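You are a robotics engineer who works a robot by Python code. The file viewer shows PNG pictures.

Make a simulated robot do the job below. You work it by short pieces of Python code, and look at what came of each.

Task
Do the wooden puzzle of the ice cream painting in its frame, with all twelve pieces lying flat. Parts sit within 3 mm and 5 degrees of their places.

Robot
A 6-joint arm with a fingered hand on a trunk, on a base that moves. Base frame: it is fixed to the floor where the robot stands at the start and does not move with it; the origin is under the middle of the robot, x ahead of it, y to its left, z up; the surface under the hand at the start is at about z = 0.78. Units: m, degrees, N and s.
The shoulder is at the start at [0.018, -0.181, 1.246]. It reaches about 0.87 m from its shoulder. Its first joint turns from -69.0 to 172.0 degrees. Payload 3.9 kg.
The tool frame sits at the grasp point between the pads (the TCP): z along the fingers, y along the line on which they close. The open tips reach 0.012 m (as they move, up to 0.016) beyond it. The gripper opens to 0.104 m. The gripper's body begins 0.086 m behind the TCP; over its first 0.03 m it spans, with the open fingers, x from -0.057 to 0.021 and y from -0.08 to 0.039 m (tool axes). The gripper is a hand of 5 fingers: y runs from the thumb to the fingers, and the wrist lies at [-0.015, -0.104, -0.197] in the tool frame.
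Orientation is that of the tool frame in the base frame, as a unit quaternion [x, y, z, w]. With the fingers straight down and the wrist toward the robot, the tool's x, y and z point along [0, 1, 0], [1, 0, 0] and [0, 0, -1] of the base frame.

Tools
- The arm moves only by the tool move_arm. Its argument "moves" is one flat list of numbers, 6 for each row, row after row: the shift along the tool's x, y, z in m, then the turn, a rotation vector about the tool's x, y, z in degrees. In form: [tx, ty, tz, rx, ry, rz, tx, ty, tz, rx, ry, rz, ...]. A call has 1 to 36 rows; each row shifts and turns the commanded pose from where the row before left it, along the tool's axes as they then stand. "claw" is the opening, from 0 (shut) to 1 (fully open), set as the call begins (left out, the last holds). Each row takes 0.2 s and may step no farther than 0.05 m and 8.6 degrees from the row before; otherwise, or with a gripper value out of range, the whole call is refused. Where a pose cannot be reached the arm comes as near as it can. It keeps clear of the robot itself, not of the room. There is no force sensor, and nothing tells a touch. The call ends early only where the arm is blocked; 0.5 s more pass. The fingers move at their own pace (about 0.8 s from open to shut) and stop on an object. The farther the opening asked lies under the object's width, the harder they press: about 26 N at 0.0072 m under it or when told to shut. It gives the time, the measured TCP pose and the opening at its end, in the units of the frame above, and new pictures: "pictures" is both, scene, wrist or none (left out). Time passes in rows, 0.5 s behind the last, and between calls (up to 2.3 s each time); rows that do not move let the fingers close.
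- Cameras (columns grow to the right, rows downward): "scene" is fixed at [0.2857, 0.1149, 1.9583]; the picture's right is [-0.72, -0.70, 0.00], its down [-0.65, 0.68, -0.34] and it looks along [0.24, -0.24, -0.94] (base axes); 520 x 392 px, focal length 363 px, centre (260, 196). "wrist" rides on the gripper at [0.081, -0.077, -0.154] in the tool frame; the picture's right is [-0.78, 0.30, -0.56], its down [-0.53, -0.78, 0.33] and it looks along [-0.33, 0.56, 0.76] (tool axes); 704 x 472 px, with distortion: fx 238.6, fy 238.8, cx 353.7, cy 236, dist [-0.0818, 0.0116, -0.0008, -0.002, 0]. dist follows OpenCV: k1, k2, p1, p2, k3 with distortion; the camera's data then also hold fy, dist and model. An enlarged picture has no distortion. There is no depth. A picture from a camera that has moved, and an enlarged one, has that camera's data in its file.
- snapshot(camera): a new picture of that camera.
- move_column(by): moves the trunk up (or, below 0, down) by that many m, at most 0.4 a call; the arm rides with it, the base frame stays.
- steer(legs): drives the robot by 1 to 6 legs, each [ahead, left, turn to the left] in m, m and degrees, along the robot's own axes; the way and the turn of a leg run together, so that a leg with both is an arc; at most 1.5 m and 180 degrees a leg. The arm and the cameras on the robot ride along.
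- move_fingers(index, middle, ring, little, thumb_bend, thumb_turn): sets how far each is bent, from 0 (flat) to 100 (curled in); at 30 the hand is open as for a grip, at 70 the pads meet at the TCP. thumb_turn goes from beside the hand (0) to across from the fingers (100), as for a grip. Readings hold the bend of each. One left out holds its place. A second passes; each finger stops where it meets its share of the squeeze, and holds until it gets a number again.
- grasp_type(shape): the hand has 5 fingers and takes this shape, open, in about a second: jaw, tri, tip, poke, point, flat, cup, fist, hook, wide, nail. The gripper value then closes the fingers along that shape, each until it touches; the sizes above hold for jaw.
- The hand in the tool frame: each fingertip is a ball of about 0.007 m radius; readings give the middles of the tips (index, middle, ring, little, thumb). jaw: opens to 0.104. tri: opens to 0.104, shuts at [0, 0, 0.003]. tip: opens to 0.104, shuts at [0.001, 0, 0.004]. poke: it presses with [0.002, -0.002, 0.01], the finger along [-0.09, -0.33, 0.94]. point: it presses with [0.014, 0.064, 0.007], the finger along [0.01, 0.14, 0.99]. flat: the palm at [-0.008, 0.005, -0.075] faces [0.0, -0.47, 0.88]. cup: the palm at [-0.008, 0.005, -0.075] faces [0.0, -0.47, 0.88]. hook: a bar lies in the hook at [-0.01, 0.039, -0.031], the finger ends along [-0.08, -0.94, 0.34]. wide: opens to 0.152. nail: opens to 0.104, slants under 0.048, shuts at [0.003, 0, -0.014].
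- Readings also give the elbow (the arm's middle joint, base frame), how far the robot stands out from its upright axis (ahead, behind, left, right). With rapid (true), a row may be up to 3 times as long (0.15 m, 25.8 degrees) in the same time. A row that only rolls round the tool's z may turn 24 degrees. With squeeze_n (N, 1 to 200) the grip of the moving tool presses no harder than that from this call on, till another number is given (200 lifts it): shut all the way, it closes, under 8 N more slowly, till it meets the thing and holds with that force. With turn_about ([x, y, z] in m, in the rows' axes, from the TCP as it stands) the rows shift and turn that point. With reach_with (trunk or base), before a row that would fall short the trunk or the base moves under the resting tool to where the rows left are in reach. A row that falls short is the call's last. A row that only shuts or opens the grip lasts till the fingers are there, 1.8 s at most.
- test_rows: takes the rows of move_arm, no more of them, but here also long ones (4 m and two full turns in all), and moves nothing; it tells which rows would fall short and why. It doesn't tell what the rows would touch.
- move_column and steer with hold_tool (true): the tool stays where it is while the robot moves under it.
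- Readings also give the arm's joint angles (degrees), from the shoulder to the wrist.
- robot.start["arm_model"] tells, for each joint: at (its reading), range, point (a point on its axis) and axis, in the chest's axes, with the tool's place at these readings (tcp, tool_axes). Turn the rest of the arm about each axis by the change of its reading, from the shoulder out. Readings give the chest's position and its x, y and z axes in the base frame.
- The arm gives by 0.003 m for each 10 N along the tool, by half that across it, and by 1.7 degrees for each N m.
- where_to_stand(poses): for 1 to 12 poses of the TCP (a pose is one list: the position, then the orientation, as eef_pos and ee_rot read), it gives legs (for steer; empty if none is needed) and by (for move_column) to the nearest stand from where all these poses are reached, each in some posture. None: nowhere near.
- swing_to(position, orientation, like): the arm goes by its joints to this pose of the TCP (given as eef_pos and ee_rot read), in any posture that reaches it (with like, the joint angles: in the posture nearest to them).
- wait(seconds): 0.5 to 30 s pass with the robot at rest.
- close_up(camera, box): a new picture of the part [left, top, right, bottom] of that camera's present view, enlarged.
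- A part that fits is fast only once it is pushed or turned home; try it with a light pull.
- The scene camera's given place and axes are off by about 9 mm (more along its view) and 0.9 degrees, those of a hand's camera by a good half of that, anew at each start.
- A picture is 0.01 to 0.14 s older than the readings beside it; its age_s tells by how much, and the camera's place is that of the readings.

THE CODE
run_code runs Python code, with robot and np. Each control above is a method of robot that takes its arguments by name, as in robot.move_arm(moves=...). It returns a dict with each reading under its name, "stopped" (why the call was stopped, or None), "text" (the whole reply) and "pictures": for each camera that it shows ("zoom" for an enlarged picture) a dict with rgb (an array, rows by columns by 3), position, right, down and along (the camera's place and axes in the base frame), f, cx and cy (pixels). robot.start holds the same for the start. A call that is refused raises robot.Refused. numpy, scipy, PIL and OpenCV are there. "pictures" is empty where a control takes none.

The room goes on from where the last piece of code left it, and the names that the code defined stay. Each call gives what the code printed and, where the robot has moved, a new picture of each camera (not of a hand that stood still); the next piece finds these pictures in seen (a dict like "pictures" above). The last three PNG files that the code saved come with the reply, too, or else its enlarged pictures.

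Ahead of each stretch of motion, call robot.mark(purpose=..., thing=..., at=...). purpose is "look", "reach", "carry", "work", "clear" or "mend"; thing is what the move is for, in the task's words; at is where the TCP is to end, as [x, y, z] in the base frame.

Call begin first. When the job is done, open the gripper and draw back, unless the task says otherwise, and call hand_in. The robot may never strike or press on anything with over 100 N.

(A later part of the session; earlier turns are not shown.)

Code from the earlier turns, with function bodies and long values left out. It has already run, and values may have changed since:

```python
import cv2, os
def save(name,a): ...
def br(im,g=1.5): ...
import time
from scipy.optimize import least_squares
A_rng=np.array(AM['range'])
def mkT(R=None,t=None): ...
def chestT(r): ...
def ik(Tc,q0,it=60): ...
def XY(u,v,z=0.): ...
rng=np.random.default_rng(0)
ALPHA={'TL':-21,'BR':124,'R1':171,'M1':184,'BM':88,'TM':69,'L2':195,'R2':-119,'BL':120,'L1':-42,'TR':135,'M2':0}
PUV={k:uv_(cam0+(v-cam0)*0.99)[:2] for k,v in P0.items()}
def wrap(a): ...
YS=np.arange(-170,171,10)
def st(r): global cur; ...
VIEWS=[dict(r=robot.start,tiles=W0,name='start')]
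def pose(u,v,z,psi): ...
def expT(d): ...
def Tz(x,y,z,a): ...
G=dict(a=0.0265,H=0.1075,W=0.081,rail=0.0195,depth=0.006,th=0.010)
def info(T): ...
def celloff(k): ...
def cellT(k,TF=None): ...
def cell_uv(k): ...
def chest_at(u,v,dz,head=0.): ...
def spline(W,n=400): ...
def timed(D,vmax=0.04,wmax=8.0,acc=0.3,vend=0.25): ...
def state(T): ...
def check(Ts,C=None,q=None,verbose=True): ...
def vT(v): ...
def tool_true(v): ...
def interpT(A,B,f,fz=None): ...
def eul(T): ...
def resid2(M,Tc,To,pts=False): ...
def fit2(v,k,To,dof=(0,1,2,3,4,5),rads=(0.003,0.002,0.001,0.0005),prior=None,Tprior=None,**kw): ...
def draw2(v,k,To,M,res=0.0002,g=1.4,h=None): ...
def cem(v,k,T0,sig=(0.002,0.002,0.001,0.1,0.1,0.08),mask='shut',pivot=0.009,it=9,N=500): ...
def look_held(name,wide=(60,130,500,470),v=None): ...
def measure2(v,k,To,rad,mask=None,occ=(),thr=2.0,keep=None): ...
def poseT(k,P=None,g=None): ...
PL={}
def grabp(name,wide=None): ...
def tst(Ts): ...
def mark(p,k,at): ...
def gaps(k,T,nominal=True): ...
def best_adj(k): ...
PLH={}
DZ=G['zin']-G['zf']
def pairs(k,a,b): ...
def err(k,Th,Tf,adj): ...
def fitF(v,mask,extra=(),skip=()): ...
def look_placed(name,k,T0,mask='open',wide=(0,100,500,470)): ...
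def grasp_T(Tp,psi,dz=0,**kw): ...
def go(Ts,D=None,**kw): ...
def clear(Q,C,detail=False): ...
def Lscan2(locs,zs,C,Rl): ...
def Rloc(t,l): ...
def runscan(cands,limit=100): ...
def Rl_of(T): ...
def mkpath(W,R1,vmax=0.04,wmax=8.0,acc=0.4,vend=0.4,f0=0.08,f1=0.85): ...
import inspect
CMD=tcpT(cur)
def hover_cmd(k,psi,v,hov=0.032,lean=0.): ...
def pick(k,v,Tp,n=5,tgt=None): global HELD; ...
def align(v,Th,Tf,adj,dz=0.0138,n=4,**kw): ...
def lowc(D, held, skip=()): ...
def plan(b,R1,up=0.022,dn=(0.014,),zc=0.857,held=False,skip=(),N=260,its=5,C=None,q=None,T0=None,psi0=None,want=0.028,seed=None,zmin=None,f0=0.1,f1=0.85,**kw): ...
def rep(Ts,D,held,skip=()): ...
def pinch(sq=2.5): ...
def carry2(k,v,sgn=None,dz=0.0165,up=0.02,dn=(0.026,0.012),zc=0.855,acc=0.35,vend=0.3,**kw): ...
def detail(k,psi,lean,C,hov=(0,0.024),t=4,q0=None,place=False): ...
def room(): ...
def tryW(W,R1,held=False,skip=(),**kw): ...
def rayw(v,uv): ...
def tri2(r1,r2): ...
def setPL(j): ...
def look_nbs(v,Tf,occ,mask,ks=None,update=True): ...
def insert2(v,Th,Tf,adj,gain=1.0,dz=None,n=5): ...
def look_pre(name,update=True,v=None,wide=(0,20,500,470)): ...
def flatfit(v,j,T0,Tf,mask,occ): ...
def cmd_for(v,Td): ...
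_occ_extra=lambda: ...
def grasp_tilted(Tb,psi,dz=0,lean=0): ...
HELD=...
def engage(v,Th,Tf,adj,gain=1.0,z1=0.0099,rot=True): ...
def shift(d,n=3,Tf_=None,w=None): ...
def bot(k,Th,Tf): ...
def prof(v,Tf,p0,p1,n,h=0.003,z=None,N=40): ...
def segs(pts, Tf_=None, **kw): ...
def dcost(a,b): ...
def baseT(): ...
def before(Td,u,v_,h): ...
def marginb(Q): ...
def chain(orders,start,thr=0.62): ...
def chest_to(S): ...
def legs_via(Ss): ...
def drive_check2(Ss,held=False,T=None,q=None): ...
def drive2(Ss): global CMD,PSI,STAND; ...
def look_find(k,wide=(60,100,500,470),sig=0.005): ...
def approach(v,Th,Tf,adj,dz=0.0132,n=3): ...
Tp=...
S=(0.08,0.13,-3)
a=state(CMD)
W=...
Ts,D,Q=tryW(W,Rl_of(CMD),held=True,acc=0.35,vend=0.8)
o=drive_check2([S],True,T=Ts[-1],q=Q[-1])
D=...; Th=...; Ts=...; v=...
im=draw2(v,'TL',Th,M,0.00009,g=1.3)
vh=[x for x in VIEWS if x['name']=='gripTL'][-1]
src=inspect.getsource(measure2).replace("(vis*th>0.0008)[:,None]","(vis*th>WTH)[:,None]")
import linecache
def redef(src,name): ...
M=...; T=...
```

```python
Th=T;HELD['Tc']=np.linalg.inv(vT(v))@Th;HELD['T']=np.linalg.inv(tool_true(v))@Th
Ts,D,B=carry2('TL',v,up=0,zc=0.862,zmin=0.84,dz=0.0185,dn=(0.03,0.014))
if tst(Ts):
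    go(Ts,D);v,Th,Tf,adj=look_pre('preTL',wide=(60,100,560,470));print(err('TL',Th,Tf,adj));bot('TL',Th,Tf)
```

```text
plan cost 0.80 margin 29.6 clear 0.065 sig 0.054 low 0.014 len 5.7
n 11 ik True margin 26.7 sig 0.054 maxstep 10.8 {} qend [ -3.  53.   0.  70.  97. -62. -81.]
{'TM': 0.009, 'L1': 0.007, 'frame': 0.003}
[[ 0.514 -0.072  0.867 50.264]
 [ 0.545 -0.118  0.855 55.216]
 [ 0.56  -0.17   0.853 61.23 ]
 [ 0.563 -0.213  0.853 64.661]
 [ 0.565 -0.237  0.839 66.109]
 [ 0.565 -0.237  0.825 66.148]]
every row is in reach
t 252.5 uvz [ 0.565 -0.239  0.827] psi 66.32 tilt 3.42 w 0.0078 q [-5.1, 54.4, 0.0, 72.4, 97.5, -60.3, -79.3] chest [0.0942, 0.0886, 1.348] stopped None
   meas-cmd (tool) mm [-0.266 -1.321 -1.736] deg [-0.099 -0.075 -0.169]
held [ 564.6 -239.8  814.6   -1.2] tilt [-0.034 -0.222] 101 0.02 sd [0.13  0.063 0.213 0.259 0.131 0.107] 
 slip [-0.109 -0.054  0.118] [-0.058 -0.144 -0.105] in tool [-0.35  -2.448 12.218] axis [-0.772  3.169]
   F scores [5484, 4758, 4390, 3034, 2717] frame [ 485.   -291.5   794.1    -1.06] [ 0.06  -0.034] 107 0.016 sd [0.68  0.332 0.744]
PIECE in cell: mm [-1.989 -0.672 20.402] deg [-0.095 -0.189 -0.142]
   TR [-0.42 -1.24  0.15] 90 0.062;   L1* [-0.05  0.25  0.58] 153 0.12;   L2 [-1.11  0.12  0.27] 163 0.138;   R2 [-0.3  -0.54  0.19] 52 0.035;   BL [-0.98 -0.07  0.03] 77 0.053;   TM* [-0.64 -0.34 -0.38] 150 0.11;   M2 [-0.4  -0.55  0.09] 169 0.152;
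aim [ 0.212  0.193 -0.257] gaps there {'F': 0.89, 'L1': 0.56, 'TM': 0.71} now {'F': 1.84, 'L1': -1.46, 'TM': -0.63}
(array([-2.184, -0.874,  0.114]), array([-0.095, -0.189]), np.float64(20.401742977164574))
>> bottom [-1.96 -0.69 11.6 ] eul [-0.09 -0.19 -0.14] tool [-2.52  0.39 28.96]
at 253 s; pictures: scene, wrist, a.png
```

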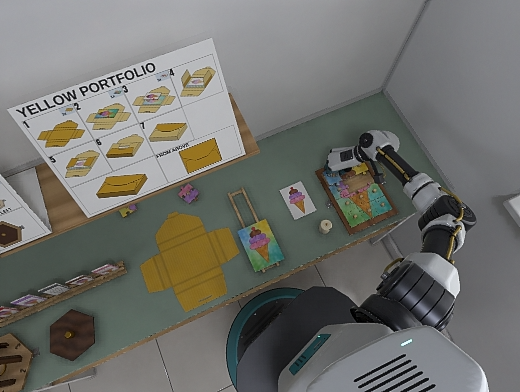

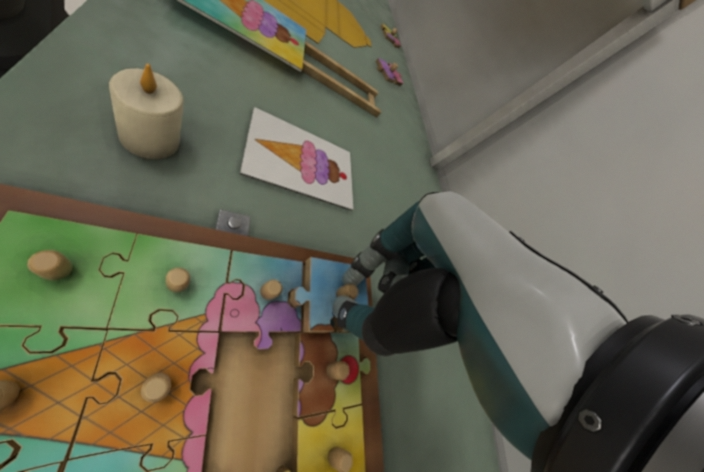

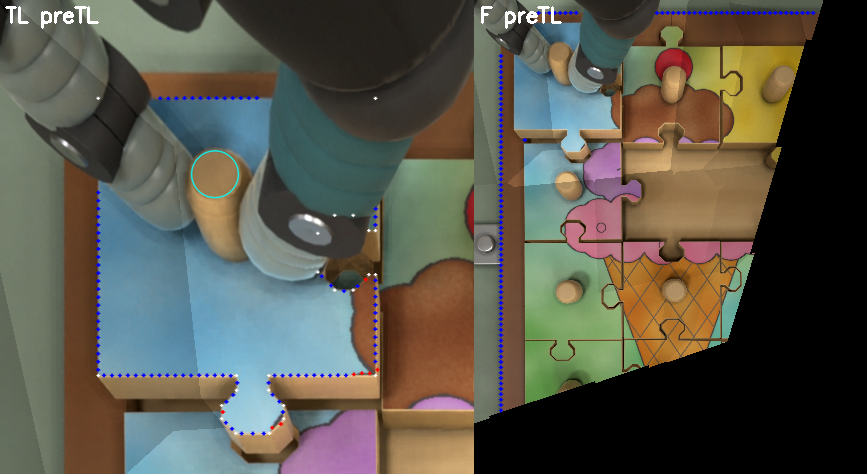

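```python
print({j:[h[0].round(2).tolist() for h in PLH[j]] for j in ('L1','TM')})
for j in ('L1','TM'):
    if abs(PLH[j][-1][0][1]-{'L1':0.25,'TM':-0.34}[j])<0.02:PLH[j].pop();setPL(j)
def jointF(v,Tf,mask,extra=(),skip=(),sp=None,rads=(0.0012,0.0008,0.0005)):
    Tc=vT(v);ks=[j for j in PL if j not in skip];P0={j:PL[j] for j in ks};Pc=dict(P0);sp=sp or {};Tp_=poseT('F')
    for rad in rads:
        occ=list(extra)+[(j,Tf@Pc[j]) for j in ks];Mf=measure2(v,'F',Tf,rad,mask=mask,occ=occ)
        Ms={j:measure2(v,j,Tf@Pc[j],rad,mask=mask,occ=occ) for j in ks};use=[j for j in ks if len(Ms[j]['m'])>25];sc=max(rad*200,0.08)
        def un(x): return Tf@expT(x[:6]),{j:P0[j]@Tz(x[6+3*i],x[7+3*i],0,x[8+3*i]) for i,j in enumerate(use)}
        def rob(M,T): r=resid2(M,Tc,T)*1000/sc;return np.sign(r)*np.sqrt(2*np.log1p(r*r/2))*np.minimum(1,M['m']/12)**0.5*0.6
        def f(x):
            T,P=un(x);E=np.linalg.inv(Tp_)@T;r=[np.concatenate([E[:3,3],cv2.Rodrigues(E[:3,:3])[0].ravel()])/np.array([0.005,0.005,0.002,0.003,0.003,0.01])]
            if len(Mf['m']):r.append(rob(Mf,T))
            for i,j in enumerate(use):
                s=sp.get(j,0.12);d=x[6+3*i:9+3*i]*[1000,1000,1]/s;r+=[rob(Ms[j],T@P[j]),np.sign(d)*np.sqrt(4*np.log1p(d*d/4))]
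            return np.concatenate(r)
        x0=np.zeros(6+3*len(use))
        for i,j in enumerate(use):E=np.linalg.inv(P0[j])@Pc[j];x0[6+3*i:9+3*i]=[E[0,3],E[1,3],eul(E)[2]]
        s=least_squares(f,x0,x_scale=np.array([1e-3]*3+[0.01]*3+[1e-3,1e-3,1]*len(use)));Tf,P=un(s.x);Pc.update(P)
    sd=np.sqrt(np.diag(np.linalg.pinv(s.jac.T@s.jac)))[:6]*np.array([1000]*3+[57.3]*3)
    return Tf,Mf,(resid2(Mf,Tc,Tf)*1000 if len(Mf['m']) else np.array([9.])),sd,Pc,{j:np.median(np.abs(resid2(Ms[j],Tc,Tf@Pc[j])))*1000 for j in use}
_fitF=fitF
def fitF(v,mask,extra=(),skip=()):
    T1=_fitF(v,mask,extra,skip)[0];o=jointF(v,T1,mask,extra,skip);print('joint res',{j:round(float(x),2) for j,x in o[5].items()},end=' ');return o[:4]
v=grabp('preTLb',(0,150,500,470));v,Th,Tf,adj=look_pre('preTLb',v=v,update=False);print(err('TL',Th,Tf,adj));bot('TL',Th,Tf)
```

```text
{'L1': [[0.67, 0.5, 0.54], [0.52, 0.53, 0.61], [-0.05, 0.25, 0.58]], 'TM': [[-0.38, 0.24, -0.35], [-0.35, 0.25, -0.28], [-0.64, -0.34, -0.38]]}
held [ 564.5  -239.9   814.7    -1.24] tilt [-0.126 -0.132] 101 0.022 sd [0.132 0.063 0.216 0.263 0.131 0.109] 
 slip [-0.094 -0.048  0.156] [-0.092  0.09  -0.043] in tool [-0.284 -2.52  12.056] axis [-0.82   3.288]
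   F scores [5719, 5353, 4509, 3577, 2819] joint res {'TR': 0.32, 'L1': 0.34, 'L2': 0.2, 'BL': 0.25, 'TM': 0.31, 'M2': 0.23, 'BM': 0.39} frame [ 485.   -291.5   794.1    -1.05] [ 0.062 -0.034] 114 0.017 sd [0.081 0.049 0.096]
PIECE in cell: mm [-2.072 -0.732 20.549] deg [-0.188 -0.098 -0.186]
   TR [-0.42 -1.26  0.15] 91 0.056;   L1* [-0.04  0.2   0.56] 153 0.126;   L2 [-1.11  0.11  0.25] 163 0.136;   R2 [-0.28 -0.55  0.18] 51 0.029;   BL [-0.97 -0.11  0.06] 113 0.104;   TM* [-0.63 -0.37 -0.4 ] 150 0.107;   M2 [-0.39 -0.56  0.1 ] 169 0.151;   BM [ 0.26 -0.51 -0.73] 64 0.125;
aim [ 0.341  0.308 -0.2  ] gaps there {'F': 0.79, 'L1': 0.48, 'TM': 0.64} now {'F': 1.9, 'L1': -1.83, 'TM': -0.93}
(array([-2.403, -1.057,  0.014]), array([-0.188, -0.098]), np.float64(20.54878140326355))
>> bottom [-2.06 -0.76 11.75] eul [-0.19 -0.1  -0.19] tool [-2.51  0.38 28.95]
at 253 s; pictures: a.png
```

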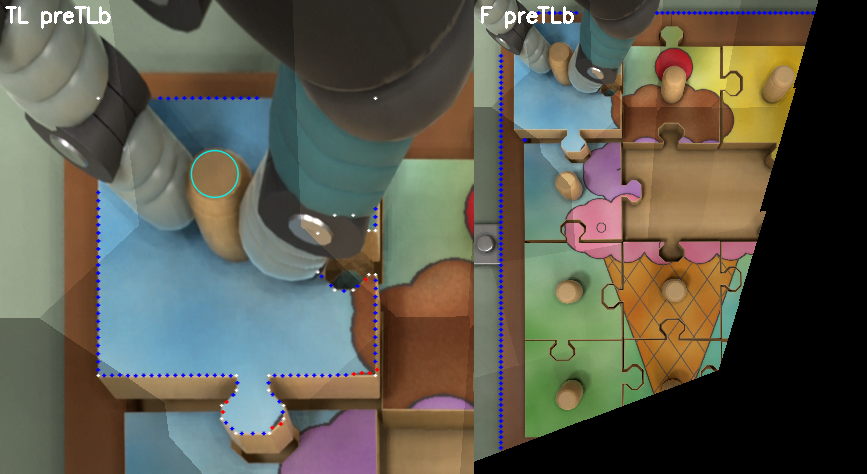

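```python
src=inspect.getsource(jointF).replace("s=least_squares(f,x0,x_scale=np.array([1e-3]*3+[0.01]*3+[1e-3,1e-3,1]*len(use)));Tf,P=un(s.x)","xs=np.array([1e-3]*3+[0.01]*3+[1e-3,1e-3,1]*len(use));s=least_squares(lambda y:f(x0+y*xs),0*x0,max_nfev=30);Tf,P=un(x0+s.x*xs)").replace("[:6]*np.array([1000]*3+[57.3]*3)","[:6]*np.array([1]*3+[0.573]*3)")
redef(src,'jointF')
v,Th,Tf,adj=look_pre('preTLb',v=v,update=False);print(err('TL',Th,Tf,adj));bot('TL',Th,Tf)
```

```text
held [ 564.5  -239.9   814.7    -1.24] tilt [-0.129 -0.131] 101 0.022 sd [0.132 0.063 0.216 0.263 0.131 0.109] 
 slip [-0.002 -0.001  0.003] [-0.003  0.001 -0.001] in tool [-0.283 -2.521 12.053] axis [-0.82   3.291]
   F scores [5719, 5353, 4509, 3577, 2819] joint res {'TR': 0.05, 'L1': 0.02, 'L2': 0.05, 'R2': 0.02, 'BL': 0.03, 'TM': 0.06, 'M2': 0.07, 'BM': 0.03} frame [ 484.1  -291.9   795.2    -1.04] [0.078 0.006] 112 0.023 sd [0.041 0.026 0.044]
PIECE in cell: mm [-1.172 -0.248 19.493] deg [-0.207 -0.138 -0.203]
   TR [-0.19 -0.49  0.04] 87 0.048;   L1* [0.57 0.51 0.58] 153 0.02;   L2 [-0.26  0.32  0.23] 162 0.057;   R2 [0.46 0.27 0.15] 51 0.014;   BL [0.16 0.1  0.09] 111 0.025;   TM* [-0.43  0.25 -0.41] 134 0.053;   M2 [0.47 0.   0.17] 171 0.079;   BM [ 0.3   0.06 -0.87] 83 0.035;
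aim [ 0.341  0.308 -0.2  ] gaps there {'F': 0.79, 'L1': 0.48, 'TM': 0.64} now {'F': 1.41, 'L1': -0.97, 'TM': 0.04}
(array([-1.5  , -0.575, -0.002]), array([-0.207, -0.138]), np.float64(19.492715294770257))
>> bottom [-1.15 -0.28 10.69] eul [-0.21 -0.14 -0.2 ] tool [-1.61  0.87 27.89]
at 253 s; pictures: a.png
```

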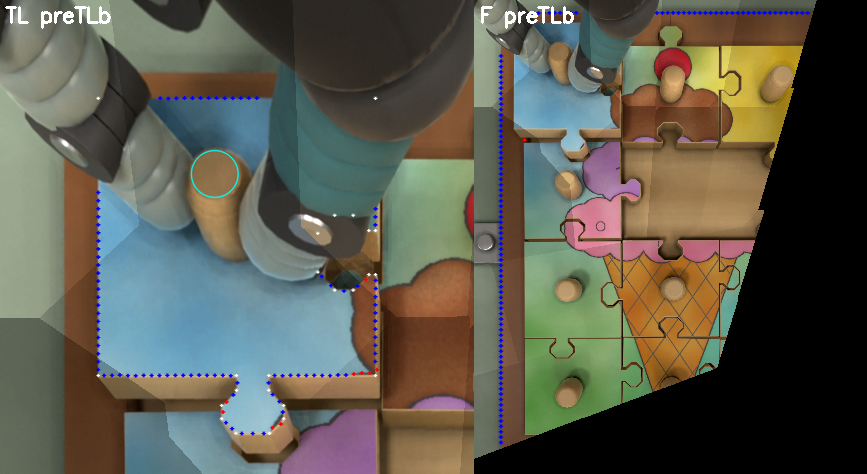

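```python
src=inspect.getsource(best_adj).replace("/0.15).sum())*0.15+0.15*(x[0]**2+x[1]**2)+0.1*x[2]**2","/0.06).sum())*0.06+0.03*(x[0]**2+x[1]**2)+0.02*x[2]**2").replace("0 if j in PL else 0.25) for j in [nb(k,s) for s in DIRS] if j]","0) for j in [nb(k,s) for s in DIRS] if j and j in PL]")
redef(src,'best_adj');room();adj=best_adj('TL')
WIDE=(0,150,500,470)
approach(v,Th,Tf,adj,dz=0.0136,n=4);v,Th,Tf,adj=look_pre('pre2TL',wide=WIDE);print(err('TL',Th,Tf,adj));bot('TL',Th,Tf)
```

```text
TL [ 0.37  0.31 -0.14] {'F': 0.79, 'L1': 0.54, 'TM': 0.58}
M1 [ 0.18  0.38 -0.36] {'F': 43.86, 'TM': 0.53, 'L1': 0.5, 'M2': 0.55}
R1 [ 0.23 -0.05 -0.11] {'F': 1.12, 'TR': 0.69, 'R2': 0.68}
t 253.6 uvz [ 0.567 -0.237  0.819] psi 66.20 tilt 3.34 w 0.0078 q [-3.0, 52.9, 0.0, 70.0, 96.4, -61.7, -80.4] chest [0.0944, 0.0886, 1.348] stopped None
   meas-cmd (tool) mm [ 0.006 -0.387  0.126] deg [ 0.006  0.224 -0.002]
held [ 566.3  -239.5   807.1    -1.23] tilt [-0.03   0.075] 101 0.018 sd [0.129 0.064 0.21  0.249 0.129 0.105] 
 slip [-0.003 -0.003  0.033] [-0.071 -0.031 -0.01 ] in tool [-0.281 -2.523 12.02 ] axis [-0.764  3.345]
   F scores [12863, 6587, 4898] joint res {'TR': 0.04, 'L1': 0.02, 'L2': 0.05, 'R2': 0.02, 'BL': 0.03, 'TM': 0.07, 'M2': 0.07, 'BM': 0.03} frame [ 484.1  -292.3   793.7    -1.05] [-0.047 -0.065] 108 0.022 sd [0.041 0.027 0.045]
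PIECE in cell: mm [ 0.657  0.503 13.425] deg [ 0.017  0.141 -0.18 ]
   TR [-0.2  -0.48  0.02] 80 0.049;   L1* [0.56 0.51 0.58] 154 0.023;   L2 [-0.27  0.32  0.22] 161 0.058;   BL [0.15 0.1  0.11] 106 0.029;   TM* [-0.44  0.21 -0.38] 147 0.071;   M2 [0.46 0.01 0.16] 167 0.085;   BM [ 0.29  0.09 -0.92] 71 0.031;
aim [ 0.356  0.309 -0.15 ] gaps there {'F': 0.8, 'L1': 0.54, 'TM': 0.59} now {'F': 0.5, 'L1': 0.8, 'TM': 0.32}
(array([ 0.289,  0.196, -0.03 ]), array([0.017, 0.141]), np.float64(13.42537968690538))
>> bottom [0.64 0.51 4.63] eul [ 0.02  0.14 -0.18] tool [ 0.27  1.58 21.8 ]
at 254 s; pictures: scene, wrist, a.png
```

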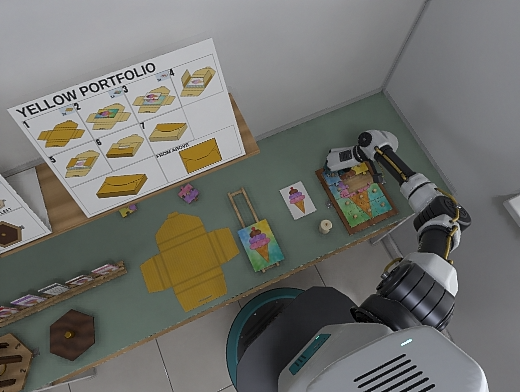

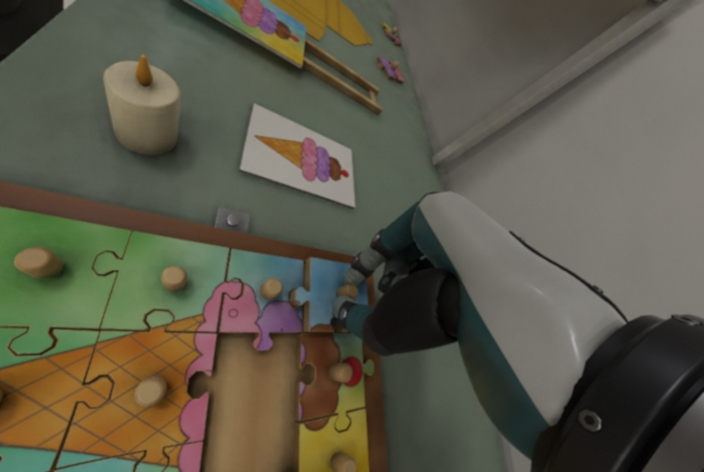

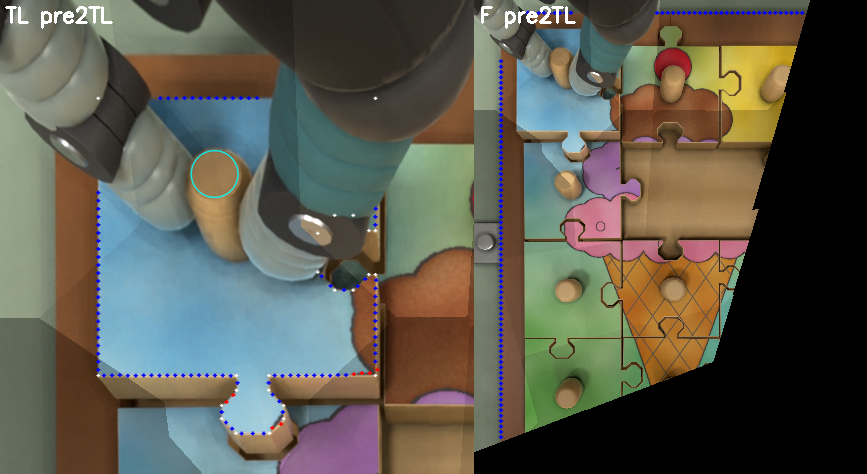

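```python
mark('work','TL',CMD[:3,3]-[0,0,0.010])
engage(v,Th,Tf,adj,gain=0.9,z1=0.0103);v,Th,Tf,adj=look_pre('engTL',wide=WIDE);print(err('TL',Th,Tf,adj));bot('TL',Th,Tf)
```

```text
t 254.4 uvz [ 0.567 -0.238  0.817] psi 66.20 tilt 3.34 w 0.0078 q [-2.8, 52.6, 0.0, 69.5, 96.2, -61.8, -80.8] chest [0.0942, 0.0886, 1.348] stopped None
   meas-cmd (tool) mm [-0.668 -1.273 -0.844] deg [ 0.006  0.224 -0.002]
held [ 566.6  -238.5   806.7    -1.19] tilt [-0.218  0.157] 101 0.018 sd [0.131 0.065 0.212 0.25  0.129 0.107] 
 slip [0.001 0.001 0.046] [-0.222  0.126 -0.045] in tool [-0.283 -2.519 11.974] axis [-0.796  3.598]
   F scores [5810, 5309, 4083, 2869, 2542] joint res {'TR': 0.04, 'L1': 0.03, 'L2': 0.05, 'R2': 0.03, 'BL': 0.04, 'TM': 0.06, 'M2': 0.07, 'BM': 0.03} frame [ 484.8  -291.    795.5    -0.96] [ 0.017 -0.053] 105 0.022 sd [0.042 0.027 0.045]
PIECE in cell: mm [ 0.267  0.098 11.12 ] deg [-0.235  0.21  -0.231]
   TR [-0.2  -0.49  0.02] 80 0.046;   L1* [0.55 0.51 0.57] 156 0.027;   L2 [-0.28  0.32  0.22] 162 0.057;   BL [0.14 0.09 0.11] 104 0.037;   TM* [-0.44  0.2  -0.39] 147 0.07;   M2 [0.45 0.01 0.16] 165 0.086;   BM [ 0.29  0.08 -0.92] 71 0.033;
aim [ 0.347  0.303 -0.183] gaps there {'F': 0.79, 'L1': 0.55, 'TM': 0.6} now {'F': 0.88, 'L1': 0.42, 'TM': 0.73}
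(array([-0.099, -0.227, -0.048]), array([-0.235,  0.21 ]), np.float64(11.120226265970423))
>> bottom [0.24 0.06 2.32] eul [-0.24  0.21 -0.23] tool [-0.13  1.17 19.45]
at 254 s; pictures: scene, wrist, a.png
```

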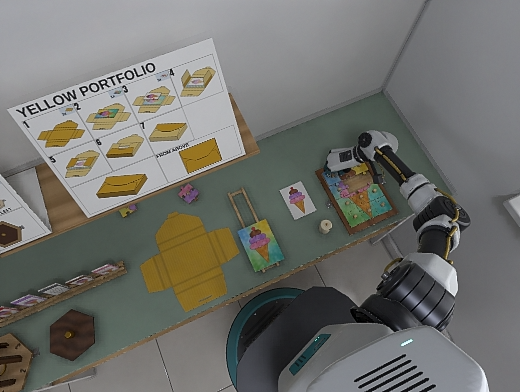

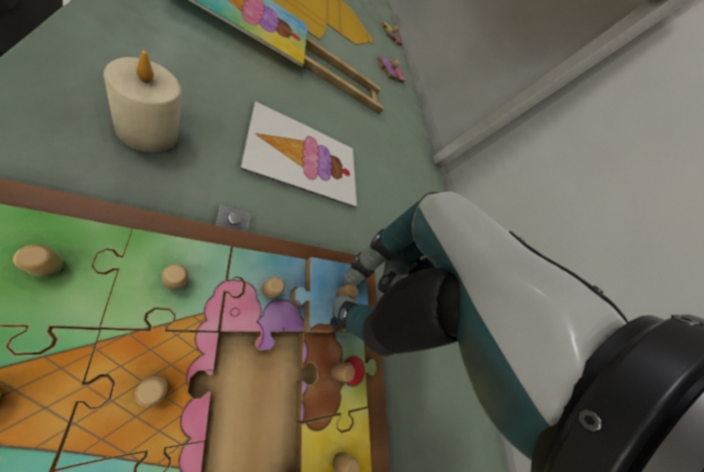

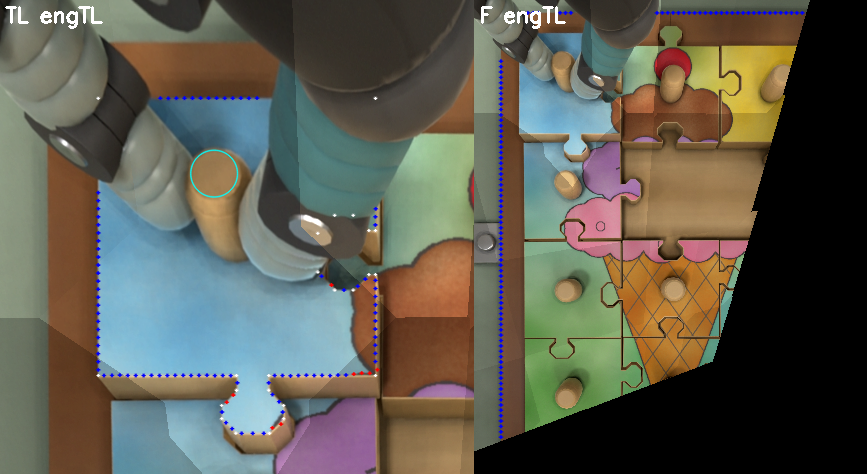

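```python
def whatif(k,ch):
    old={j:PL.get(j) for j in ch}
    for j,e in ch.items():PL[j]=mkT(t=celloff(j))@Tz(e[0]/1000,e[1]/1000,DZ,e[2])
    ad=best_adj(k);g=gaps(k,mkT(t=celloff(k))@Tz(ad[0],ad[1],0,ad[2]),False)
    # share of random placing errors that fit
    n=0;E=rng.standard_normal((150,3))*[0.35,0.35,0.15]
    for e in E:n+=min(gaps(k,mkT(t=celloff(k))@Tz(ad[0]+e[0]/1000,ad[1]+e[1]/1000,0,ad[2]+e[2]),False).values())>0.05
    print(ch,(np.array(ad)*[1000,1000,1]).round(2),g,n/150)
    for j,T in old.items():
        if T is None:del PL[j]
        else:PL[j]=T
whatif('M1',{});whatif('M1',{'L1':(0.1,0.45,0.0)});whatif('M1',{'L1':(0.1,0.45,0.0),'TM':(-0.2,0.2,-0.1)})
```

```text
{} [ 0.15  0.38 -0.34] {'F': 43.89, 'TM': 0.55, 'L1': 0.51, 'M2': 0.52} 0.68
{'L1': (0.1, 0.45, 0.0)} [ 0.05  0.14 -0.07] {'F': 44.01, 'TM': 0.52, 'L1': 0.85, 'M2': 0.54} 0.7466666666666667
{'L1': (0.1, 0.45, 0.0), 'TM': (-0.2, 0.2, -0.1)} [0.15 0.25 0.03] {'F': 43.91, 'TM': 0.69, 'L1': 0.92, 'M2': 0.69} 0.92
at 254 s; pictures: none, as the robot has not moved
```

```python
segs([(0.0,0.1,-8.0,0,4)]);v,Th,Tf,adj=look_pre('inTL',wide=WIDE);bot('TL',Th,Tf);e,tl,z=err('TL',Th,Tf,adj);print(e,tl,z)
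X=np.linalg.inv(Th)@tool_true(v);print([round(float((X@np.r_[p,1])[2]*1000),1) for p in ([0.0005,-0.0188,0.0032],[0.0,0.018,0.004])])
```

```text
t 255.4 uvz [ 0.566 -0.239  0.808] psi 66.20 tilt 3.34 w 0.0083 q [-1.3, 51.2, 0.0, 67.1, 95.2, -62.5, -82.4] chest [0.0941, 0.0889, 1.348] stopped None
   meas-cmd (tool) mm [ 0.375 -2.065  0.199] deg [ 0.006  0.224 -0.002]
held [ 566.3  -240.1   798.     -0.03] tilt [ 0.022 -0.013] 100 0.031 sd [0.135 0.067 0.219 0.258 0.133 0.108] 
 slip [ 0.233 -0.132  0.691] [ 0.126 -0.306  1.303] in tool [-0.558 -2.51  11.286] axis [-0.566  3.36 ]
   F scores [5402, 5349, 3840] joint res {'TR': 0.04, 'L1': 0.02, 'L2': 0.04, 'R2': 0.03, 'BL': 0.04, 'TM': 0.07, 'M2': 0.08, 'BM': 0.02} frame [ 484.   -291.9   794.8    -1.07] [0.057 0.092] 97 0.017 sd [0.044 0.029 0.045]
PIECE in cell: mm [ 0.606 -0.411  3.27 ] deg [-0.037 -0.104  1.044]
   TR [-0.2  -0.46  0.04] 80 0.042;   L1* [-0.02 -0.5  -0.35] 163 0.02;   L2 [-0.26  0.3   0.2 ] 163 0.049;   BL [0.19 0.08 0.11] 96 0.034;   TM* [ 0.23 -0.43 -0.56] 144 0.074;   M2 [0.48 0.02 0.17] 155 0.093;   BM [ 0.34  0.08 -0.92] 63 0.027;
aim [ 0.269  0.095 -0.09 ] gaps there {'F': 0.91, 'L1': 0.85, 'TM': 0.87} now {'F': 0.13, 'L1': -0.12, 'TM': -0.01}
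>> bottom [ 0.62 -0.42 -5.53] eul [-0.04 -0.1   1.04] tool [-0.03  0.79 10.91]
[ 0.347 -0.509  1.134] [-0.037 -0.104] 3.270300159265771
[7.1, 8.5]
at 255 s; pictures: scene, wrist, a.png
```

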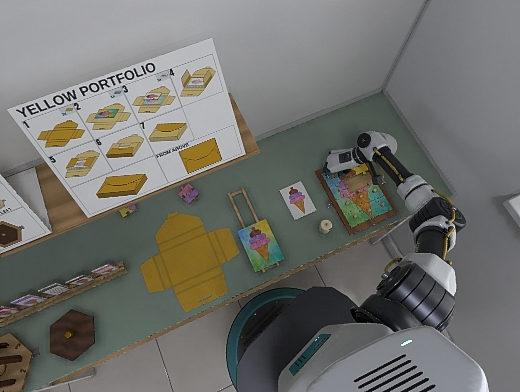

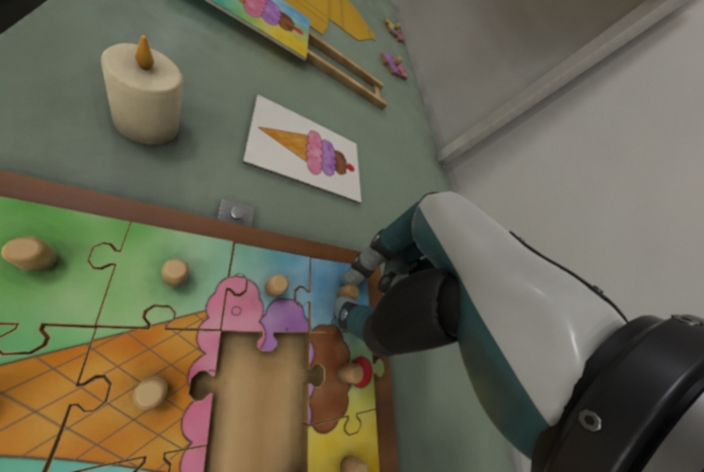

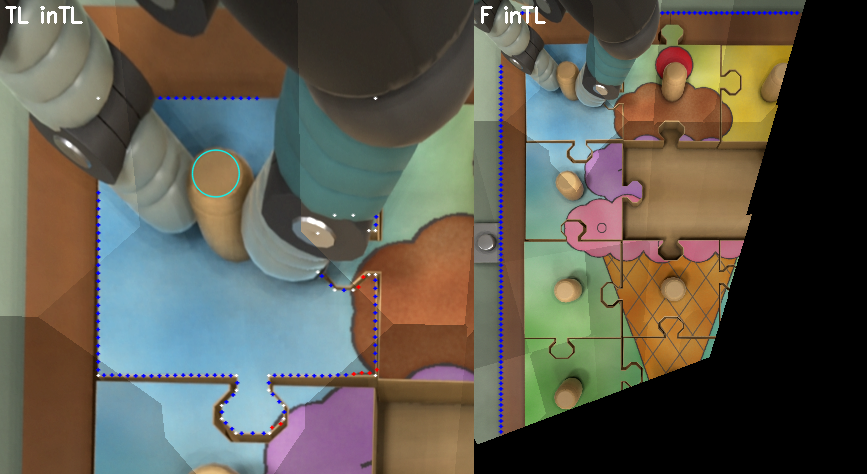

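```python
for j in ('L1','TM'):PLH[j]=PLH[j][-1:];setPL(j)
def letgo2(Th,up=0.0008,wide=(0,100,500,470)):
    global HELD
    k=HELD['k'];mark('clear',k,CMD[:3,3]+[0,0,0.04]);B=CMD.copy();B[2,3]+=up;go([interpT(CMD,B,0.3),B,B],claw=0.21)
    v,T3,M,Tf,Mf=look_placed('rel'+k,k,Th,wide=wide);HELD={}
    E=np.linalg.inv(cellT(k,Tf))@T3;PLH[k]=[(np.array([E[0,3]*1000,E[1,3]*1000,eul(E)[2]]),len(M['m']))]
    N=look_nbs(v,Tf,[(j,Tf@PL[j]) for j in PL],'open',update=False);return v,Tf,N
v,Tf,N=letgo2(Th,wide=WIDE);save('a.png',v['tiles'][0]['rgb']);room();whatif('M1',{})
```

```text
t 256.8 uvz [ 0.566 -0.238  0.808] psi 66.20 tilt 3.31 w 0.024 q [-1.4, 51.2, 0.0, 67.3, 95.2, -62.4, -82.3] chest [0.0942, 0.0886, 1.348] stopped None
   meas-cmd (tool) mm [ 0.452 -1.887  0.809] deg [ 0.068  0.074 -0.007]
   F scores [7706, 6716] joint res {'TR': 0.04, 'L1': 0.02, 'L2': 0.04, 'R2': 0.03, 'BL': 0.04, 'TM': 0.06, 'M2': 0.08, 'BM': 0.03} free fit [ 0.712 -0.507  3.143] [ 0.139 -0.196  0.782] 0.025 | flat fit [ 0.614 -0.566] 0.74 0.033 98
   TR* [-0.19 -0.47  0.05] 78 0.038;   L1* [-0.02 -0.5  -0.36] 163 0.02;   L2* [-0.26  0.3   0.19] 163 0.049;   BL* [0.18 0.08 0.11] 96 0.035;   TM* [ 0.23 -0.57 -0.45] 117 0.071;   M2* [0.48 0.01 0.18] 154 0.085;   BM* [ 0.32  0.08 -0.93] 62 0.027;   TL* [ 0.62 -0.56  0.77] 98 0.035;
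M1 [ 0.19 -0.27 -0.02] {'F': 43.87, 'TM': 0.9, 'L1': 0.69, 'M2': 0.69}
R1 [ 0.23 -0.05 -0.11] {'F': 1.12, 'TR': 0.69, 'R2': 0.68}
{} [ 0.19 -0.27 -0.02] {'F': 43.87, 'TM': 0.9, 'L1': 0.69, 'M2': 0.69} 0.8266666666666667
at 257 s; pictures: scene, wrist, a.png
```

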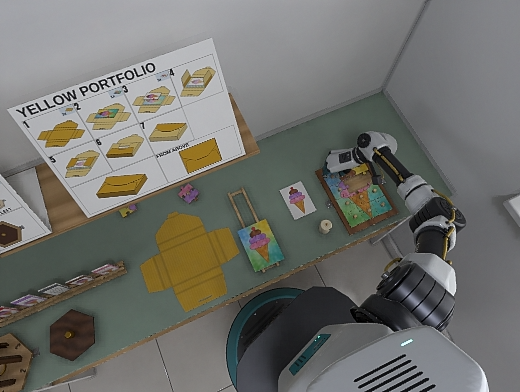

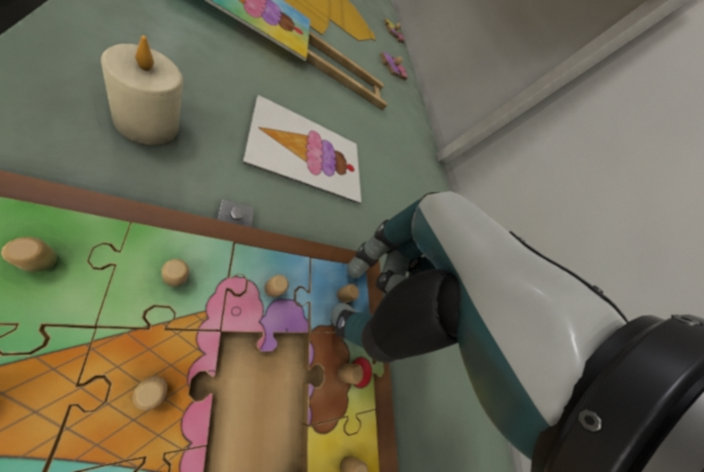

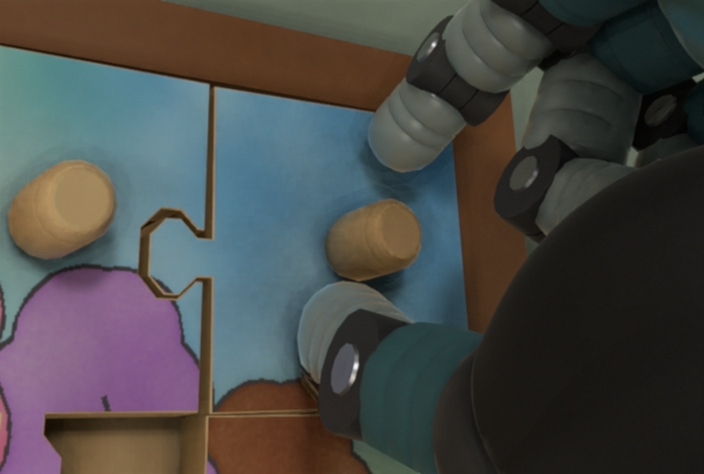

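```python
rem=['M1','R1'];PS_={};QS_={};ORI=[(4,0),(4,-12),(4,12),(10,0)]
cands=[(0.085,v_,h,dz) for dz in (0.1,0.05,0.0) for v_ in (-0.06,0.0,0.06,0.12,0.18,0.24,0.3,0.38,0.46,0.54,0.62) for h in (-21,-10,0,12,24,36)]
t0=time.time();runscan(cands,limit=100);print(len(PS_),len(cands),time.time()-t0)
for k in rem:
    d=wrap(-21-ALPHA[k]);print(k,'turn',d)
    for o in ORI:
        for dz in (0.1,0.05,0.0):
            P=np.max([PS_[S][(k,o)] for S in PS_ if S[3]==dz and (k,o) in PS_[S]],0);Qq=np.max([QS_[S][(k,o)] for S in QS_ if S[3]==dz and (k,o) in QS_[S]],0)
            print('  ',o,dz,pairs(k,P,Qq),' pick',' '.join('%d:%.1f'%(y,x) for y,x in zip(YS,P) if x>0.65))
```

```text
198 198 56.446706771850586
M1 turn 152.74482982770098
   (4, 0) 0.1 (1.21, (-30, 122))  pick -70:1.2 -60:1.2 -50:1.2 -40:1.2 -30:1.2 -20:1.3 -10:1.4 0:1.5 10:1.5 20:1.5 30:1.5 40:1.5 50:1.5 60:1.1
   (4, 0) 0.05 (1.24, (-30, 122))  pick -70:1.2 -60:1.2 -50:1.2 -40:1.2 -30:1.3 -20:1.4 -10:1.5 0:1.5 10:1.5 20:1.5 30:1.5 40:1.5 50:1.5 60:1.4 70:0.9
   (4, 0) 0.0 (1.18, (-50, 102))  pick -70:1.1 -60:1.1 -50:1.2 -40:1.2 -30:1.3 -20:1.4 -10:1.5 0:1.5 10:1.5 20:1.5 30:1.5 40:1.5 50:1.5 60:1.5 70:1.1
   (4, -12) 0.1 (1.21, (-50, 102))  pick -60:0.9 -50:1.2 -40:1.2 -30:1.2 -20:1.2 -10:1.3 0:1.3 10:1.4 20:1.5 30:1.5 40:1.5 50:1.5 60:1.5 70:1.4 80:0.9
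   (4, -12) 0.05 (1.24, (-20, 132))  pick -60:0.9 -50:1.2 -40:1.2 -30:1.2 -20:1.3 -10:1.3 0:1.5 10:1.6 20:1.5 30:1.5 40:1.5 50:1.5 60:1.5 70:1.5 80:1.2 90:0.7
   (4, -12) 0.0 (1.19, (-30, 122))  pick -60:0.9 -50:1.2 -40:1.2 -30:1.2 -20:1.3 -10:1.4 0:1.5 10:1.6 20:1.6 30:1.5 40:1.5 50:1.5 60:1.5 70:1.5 80:1.4 90:0.9
   (4, 12) 0.1 (1.45, (-80, 72))  pick -90:1.1 -80:1.4 -70:1.4 -60:1.4 -50:1.5 -40:1.5 -30:1.6 -20:1.5 -10:1.6 0:1.6 10:1.6 20:1.6 30:1.5 40:1.3 50:1.1
   (4, 12) 0.05 (1.42, (-70, 82))  pick -90:1.1 -80:1.4 -70:1.4 -60:1.5 -50:1.5 -40:1.6 -30:1.7 -20:1.8 -10:1.8 0:1.8 10:1.7 20:1.8 30:1.6 40:1.4 50:1.2 60:0.8
   (4, 12) 0.0 (1.43, (-70, 82))  pick -90:1.1 -80:1.4 -70:1.4 -60:1.5 -50:1.6 -40:1.7 -30:1.8 -20:1.8 -10:1.8 0:1.8 10:1.8 20:1.8 30:1.6 40:1.4 50:1.2 60:1.1 70:0.7
   (10, 0) 0.1 (1.64, (-60, 92))  pick -70:1.4 -60:1.6 -50:1.6 -40:1.6 -30:1.6 -20:1.7 -10:1.7 0:1.7 10:1.6 20:1.5 30:1.5 40:1.5 50:1.4 60:1.2 70:0.9
   (10, 0) 0.05 (1.61, (-60, 92))  pick -70:1.4 -60:1.6 -50:1.6 -40:1.6 -30:1.7 -20:1.7 -10:1.7 0:1.7 10:1.7 20:1.7 30:1.7 40:1.7 50:1.7 60:1.5 70:1.2 80:0.7
   (10, 0) 0.0 (1.39, (-60, 92))  pick -70:1.4 -60:1.6 -50:1.7 -40:1.7 -30:1.7 -20:1.7 -10:1.7 0:1.7 10:1.7 20:1.7 30:1.7 40:1.7 50:1.7 60:1.7 70:1.5 80:1.0
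R1 turn 169.05638890960603
   (4, 0) 0.1 (0.85, (-50, 119))  pick -50:0.9 -40:0.7
   (4, 0) 0.05 (0.85, (-50, 119))  pick -50:0.9 -40:0.7
   (4, 0) 0.0 (0.7, (-40, 129))  pick -50:0.9 -40:0.7
   (4, -12) 0.1 (0.59, (30, -160))  pick 20:0.7 30:0.7
   (4, -12) 0.05 (0.6, (80, -110))  pick 20:0.7 30:0.7
   (4, -12) 0.0 (0.62, (90, -100))  pick 20:0.7 30:0.7
   (4, 12) 0.1 (0.88, (-70, 99))  pick -70:0.9 -30:0.7
   (4, 12) 0.05 (0.88, (-70, 99))  pick -70:0.9 -60:0.8 -50:0.7 -40:0.8 -30:0.7
   (4, 12) 0.0 (1.05, (-60, 109))  pick -70:0.9 -60:1.1 -50:1.0 -40:0.9 -30:0.7
   (10, 0) 0.1 (0.71, (-60, 109))  pick -60:0.7 20:0.7
   (10, 0) 0.05 (0.71, (-60, 109))  pick -60:0.7 -50:0.7 20:0.7
   (10, 0) 0.0 (0.85, (-50, 119))  pick -60:0.7 -50:0.9 20:0.7
at 257 s; pictures: none, as the robot has not moved
```

```python
ORI_all=ORI;ORI=[(4,0),(4,12)]
OPT=chain((('M1','R1'),),(0.085,0.12,0,0.1),thr=0.75)
for k in rem:
    print(k)
    for x in sorted(OPT[k],key=lambda x:x[0])[:10]:print('  ',round(x[0],2),x[1:])
```

```text
M1 7160 1.49
R1 464 1.06
1.91
    ('M1', 0.91, (0.12, 12, 0.1), (0.06, 12, 0.1), (-10, 142), 0)
    ('R1', 0.85, (0.3, 36, 0.05), (0.06, 0, 0.05), (-50, 119), 0)
M1
   0.25 (1.04, (0.085, 0.0, 36, 0.1), (0.085, 0.0, 12, 0.1), (-10, 142), 0)
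   0.26 (1.04, (0.085, 0.06, 24, 0.1), (0.085, 0.0, 12, 0.1), (-10, 142), 0)
   0.27 (1.04, (0.085, 0.12, 12, 0.1), (0.085, 0.0, 12, 0.1), (-10, 142), 0)
   0.29 (1.09, (0.085, 0.06, 24, 0.0), (0.085, 0.06, -10, 0.0), (-50, 102), 0)
   0.29 (1.1, (0.085, 0.0, 36, 0.05), (0.085, 0.0, 0, 0.05), (-30, 122), 0)
   0.29 (0.96, (0.085, 0.06, 24, 0.05), (0.085, 0.06, 0, 0.05), (-30, 122), 0)
   0.31 (1.12, (0.085, 0.0, 36, 0.1), (0.085, -0.06, 12, 0.1), (-10, 142), 0)
   0.31 (1.1, (0.085, 0.06, 24, 0.05), (0.085, 0.0, 0, 0.05), (-30, 122), 0)
   0.31 (1.04, (0.085, 0.06, 36, 0.1), (0.085, 0.0, 12, 0.1), (-10, 142), 0)
   0.31 (0.96, (0.085, 0.12, 12, 0.05), (0.085, 0.06, 0, 0.05), (-30, 122), 0)
R1
   0.77 (0.85, (0.085, 0.3, 36, 0.05), (0.085, 0.06, 0, 0.05), (-50, 119), 0)
   0.81 (0.85, (0.085, 0.38, 24, 0.05), (0.085, 0.06, 0, 0.05), (-50, 119), 0)
   0.83 (0.85, (0.085, 0.3, 36, 0.05), (0.085, 0.0, 0, 0.05), (-50, 119), 0)
   0.84 (0.85, (0.085, 0.46, 12, 0.05), (0.085, 0.06, 0, 0.05), (-50, 119), 0)
   0.85 (0.85, (0.085, 0.38, 36, 0.05), (0.085, 0.06, 0, 0.05), (-50, 119), 0)
   0.87 (0.85, (0.085, 0.38, 24, 0.05), (0.085, 0.0, 0, 0.05), (-50, 119), 0)
   0.88 (0.85, (0.085, 0.38, 12, 0.0), (0.085, 0.06, 0, 0.05), (-50, 119), 0)
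   0.89 (0.85, (0.085, 0.46, 24, 0.05), (0.085, 0.06, 0, 0.05), (-50, 119), 0)
   0.89 (0.85, (0.085, 0.3, 36, 0.05), (0.085, -0.06, 0, 0.05), (-50, 119), 0)
   0.89 (0.85, (0.085, 0.3, 36, 0.0), (0.085, 0.06, 0, 0.05), (-50, 119), 0)
at 257 s; pictures: none, as the robot has not moved
```

```python
res=[]
for v_ in (0.04,0.06,0.08,0.10):
    for h in (8,12,16,20):
        for dz in (0.1,0.075,0.05):
            C=chest_at(0.085,v_,dz,h)
            s=Lscan2([PUV['M1'],cell_uv('M1')],[(0.804,0.828),(0.81,0.845)],C,Rloc(4,0));res.append((pairs('M1',s[0],s[1]),(v_,h,dz)))
res.sort(key=lambda x:-x[0][0]);[print(x) for x in res[:6]]
for (s_,(p1,p2)),(v_,h,dz) in res[:3]:
    C=chest_at(0.085,v_,dz,h);print(v_,h,dz)
    detail('M1',p1,0,C,q0=np.array([35,-5,0,40,-20,-40,30.]));detail('M1',p2,0,C,hov=(0,0.04),q0=np.array([10,60,0,50,110,-100,-120.]),place=True)
for dz,Sp,Sq,p1 in ((0.05,(0.13,12),(0.03,0),-30),(0.05,(0.2,6),(0.06,-3),-40)):
    print(dz,Sp,Sq);detail('M1',p1,0,chest_at(0.085,Sp[0],dz,Sp[1]),q0=np.array([35,-5,0,40,-20,-40,50.]));detail('M1',p1+153,0,chest_at(0.085,Sq[0],dz,Sq[1]),hov=(0,0.04),q0=np.array([10,60,0,60,110,-90,-110.]),place=True)
print(A_rng)
```

```text
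((0.92, (10, 162)), (0.06, 16, 0.1))
((0.89, (0, 152)), (0.06, 12, 0.075))
((0.88, (10, 162)), (0.08, 16, 0.1))
((0.86, (10, 162)), (0.04, 16, 0.1))
((0.86, (0, 152)), (0.08, 12, 0.1))
((0.85, (0, 152)), (0.08, 12, 0.075))
0.06 16 0.1
M1 10 0 ok m20 s0.049 {} | ok m20 s0.061 {'shelf': 0.03} [ 32.  -3.   0.  45. -30. -44.  44.]
M1 162 0 ok m16 s0.045 {} | ok m21 s0.040 {} [ -24.   67.    0.   77.   99.  -94. -144.]
0.06 12 0.075
M1 0 0 ok m13 s0.049 {} | ok m11 s0.061 {'shelf': 0.029} [ 37.  -8.   0.  42. -40. -49.  55.]
M1 152 0 ok m16 s0.045 {} | ok m21 s0.038 {} [ -21.   69.    0.   79.  104.  -94. -136.]
0.08 16 0.1
M1 10 0 ok m22 s0.056 {} | ok m21 s0.066 {'shelf': 0.03} [ 30.  -2.   0.  50. -27. -45.  41.]
M1 162 0 ok m15 s0.042 {} | ok m21 s0.038 {} [ -25.   67.    0.   74.   99.  -94. -148.]
0.05 (0.13, 12) (0.03, 0)
M1 -30 0 ok m15 s0.064 {} | ok m14 s0.073 {'shelf': 0.027} [ 36.  -7.   0.  48. -46. -70.  77.]
M1 123 0 ok m17 s0.056 {} | ok m19 s0.052 {} [  -3.   60.    0.   85.   99.  -96. -107.]
0.05 (0.2, 6) (0.06, -3)
M1 -40 0 ok m13 s0.065 {} | ok m12 s0.073 {'shelf': 0.027} [ 36.  -7.   0.  48. -47. -73.  81.]
M1 113 0 ok m19 s0.053 {} | ok m21 s0.051 {} [  -1.   59.    0.   80.  100.  -94. -104.]
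[[ -66.  170.]
 [ -23.  147.]
 [   0.    0.]
 [   2.  144.]
 [-164.  164.]
 [-115.  115.]
 [-172.  172.]]
at 257 s; pictures: none, as the robot has not moved
```

```python
S=(0.083,0.07,15);Cn=chest_to(S)
Td=before(pose(0.60,0.10,0.852,25)@mkT(Rloc(4,0)),*S);b=state(Td);print(b)
W=plan(b,Rloc(4,0),up=0.034,dn=(0.001,),zc=0.858,its=5,zmin=0.85)
Ts,D=mkpath(W,Rloc(4,0),acc=0.35,vend=0.8);rep(Ts,D,False);Q=check(Ts,verbose=False);o=drive_check2([S],T=Ts[-1],q=Q[-1]);tst(Ts)
T2=Tz(*XY(*S[:2])[:2],0,S[2])@np.linalg.inv(baseT())@Ts[-1];Th2=grasp_T(poseT('M1'),8,0.022);b2=state(Th2)
W2=plan(b2,Rloc(4,0),up=0,dn=(0.005,),zc=0.84,C=Cn,q=Q[-1],T0=T2,psi0=25,skip=('M1',),zmin=0.83);print(np.round(W2,3))
T3=grasp_T(poseT('M1'),8,0);q3,ok=ik(np.linalg.inv(Cn)@T3,np.array([32,-3,0,45,-30,-44,44.]));b3=state(grasp_T(cellT('M1'),161,0.0185));b3[3]=161
W3=plan(b3,Rloc(4,0),up=0.018,dn=(0.026,0.012),zc=0.85,C=Cn,q=q3,T0=T3,psi0=8,skip=('M1',),held=True,its=8,zmin=0.826);print(np.round(W3,3))
```

```text
[ 0.584 -0.001  0.852  7.1  ]
plan cost 1.40 margin 12.5 clear 0.055 sig 0.053 low 0.022 len 10.5
n 13 ik True margin 12.5 sig 0.053 maxstep 12.1 {'table': 0.053} qend [ -5.   6.   0. 103.  -4. -58.  15.]
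{'TL': -0.016, 'TM': 0.018, 'L1': 0.016, 'frame': -0.001}
[[ 0.567 -0.237  0.822 66.176]
 [ 0.583 -0.206  0.854 59.544]
 [ 0.602 -0.153  0.853 48.535]
 [ 0.605 -0.099  0.851 36.981]
 [ 0.604 -0.054  0.852 24.109]
 [ 0.592 -0.016  0.853 12.078]
 [ 0.584 -0.001  0.852  7.1  ]]
drive [[-0.0271, -0.0527, 17.9]] {'shelf': 0.076, 'brk': 0.086, 'table': 0.092, 'base_u': 0.083} low {'easel': 0.022} tool u range 0.584 0.6 ends [ 0.6    0.1    0.852 25.   ]
every row is in reach
plan cost 0.74 margin 12.2 clear 0.028 sig 0.059 low 0.017 len 5.6
[[ 0.648  0.111  0.851 22.987]
 [ 0.665  0.204  0.857 12.68 ]
 [ 0.697  0.227  0.83  10.301]
 [ 0.731  0.238  0.832  8.   ]
 [ 0.731  0.238  0.827  8.   ]]
plan cost 3.44 margin 12.0 clear 0.026 sig 0.042 low 0.014 len 25.8
[[  0.731   0.238   0.817   8.   ]
 [  0.731   0.238   0.83    8.   ]
 [  0.597   0.219   0.869  41.562]
 [  0.607  -0.014   0.851  75.241]
 [  0.582  -0.214   0.875 150.787]
 [  0.51   -0.291   0.852 161.   ]
 [  0.51   -0.291   0.838 161.   ]
 [  0.51   -0.291   0.826 161.   ]]
at 257 s; pictures: scene, wrist
```

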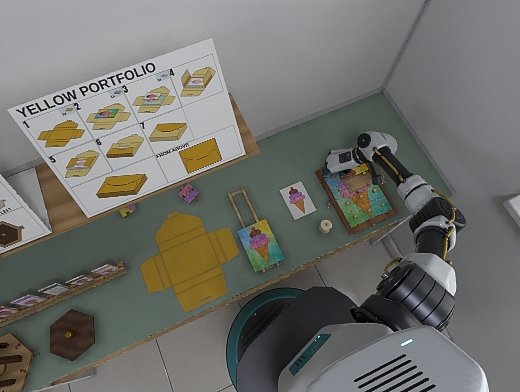

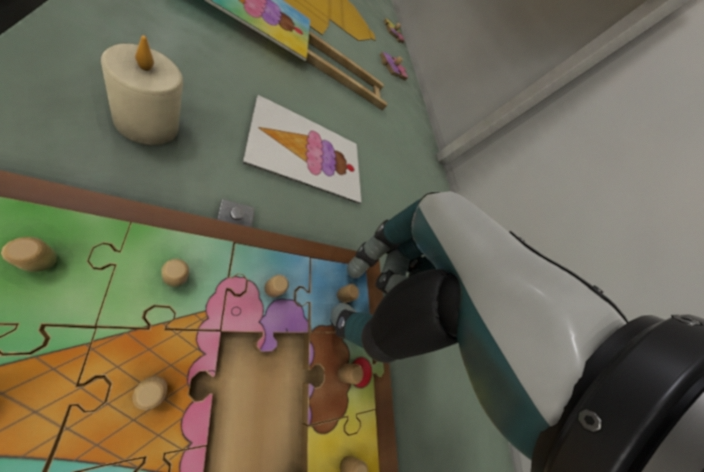

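```python
mark('reach','M1',grasp_T(poseT('M1'),8)[:3,3]);go(Ts,D);drive2([S])
v=grabp('preM1view',(230,60,460,260));k='M1'
T0=cem(v,k,poseT(k),sig=(0.003,0.003,0.0002,0.002,0.002,0.03),mask='open',it=7)
T,M,r_,sd=fit2(v,k,Tz(T0[0,3],T0[1,3],G['zp'],eul(T0)[2]),dof=(0,1,5),mask='open',rads=(0.0015,0.001));print(k,info(T),info(poseT(k)),len(r_),np.median(np.abs(r_)));save('a.png',draw2(v,k,T,M))
B,b=hover_cmd('M1',8,v,hov=0.022)
W=[(0.63,0.135,0.85,20),(0.675,0.195,0.842,13),(0.715,0.23,0.832,9),b+[-0.002,-0.001,0.004,0],b]
Ts,D,Q=tryW(W,Rloc(4,0),acc=0.35,vend=0.35);print(D.round(3))
Dd=timed(spline([state(T3)]+list(W3)),vmax=0.06,wmax=12,acc=5,vend=1);Tt_=Ts+[grasp_T(poseT('M1'),8,0)]+[pose(*d)@mkT(Rloc(4,0)) for d in Dd]+[grasp_T(cellT('M1'),161,0.003)];print(len(Tt_));tst(Tt_[-36:] if len(Tt_)>36 else Tt_)
```

```text
t 260.4 uvz [ 0.584 -0.003  0.853] psi 7.43 tilt 3.69 w 0.024 q [-4.8, 6.1, 0.0, 103.6, -3.4, -59.0, 14.4] chest [0.0943, 0.0905, 1.3478] stopped None
   meas-cmd (tool) mm [-1.151 -0.458 -1.035] deg [ 0.31  -0.11  -0.328]
t 261.9 uvz [0.599 0.101 0.853] psi 25.23 tilt 3.81 w 0.024 q [-4.9, 5.9, 0.0, 103.7, -3.7, -59.0, 14.3] chest [0.0733, 0.0276, 1.3472] stopped None
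[0.1025, 0.0375, 15.3] u,v [0.082 0.072]
   meas-cmd [-2.704 -1.615 -0.815] [ 0.195 -0.227  0.074]
M1 [ 730.8   238.5   791.5  -153.92] [ 729.8  238.7  791.5 -153.8] 168 0.06949313294929774
n 10 ik True margin 9.3 sig 0.059 maxstep 8.1 {'back': 0.053, 'shelf': 0.027} qend [ 33.  -3.   0.  43. -31. -43.  46.]
    {'M1': 0.007, 'easel': 0.011}
[[ 0.606  0.109  0.852 24.056]
 [ 0.621  0.126  0.85  21.564]
 [ 0.642  0.151  0.848 18.249]
 [ 0.661  0.175  0.844 15.378]
 [ 0.678  0.195  0.841 13.038]
 [ 0.694  0.211  0.837 11.178]
 [ 0.708  0.223  0.834  9.77 ]
 [ 0.719  0.232  0.832  8.759]
 [ 0.727  0.237  0.83   8.15 ]
 [ 0.73   0.239  0.827  8.   ]]
30
every row is in reach
at 262 s; pictures: scene, wrist, a.png
```

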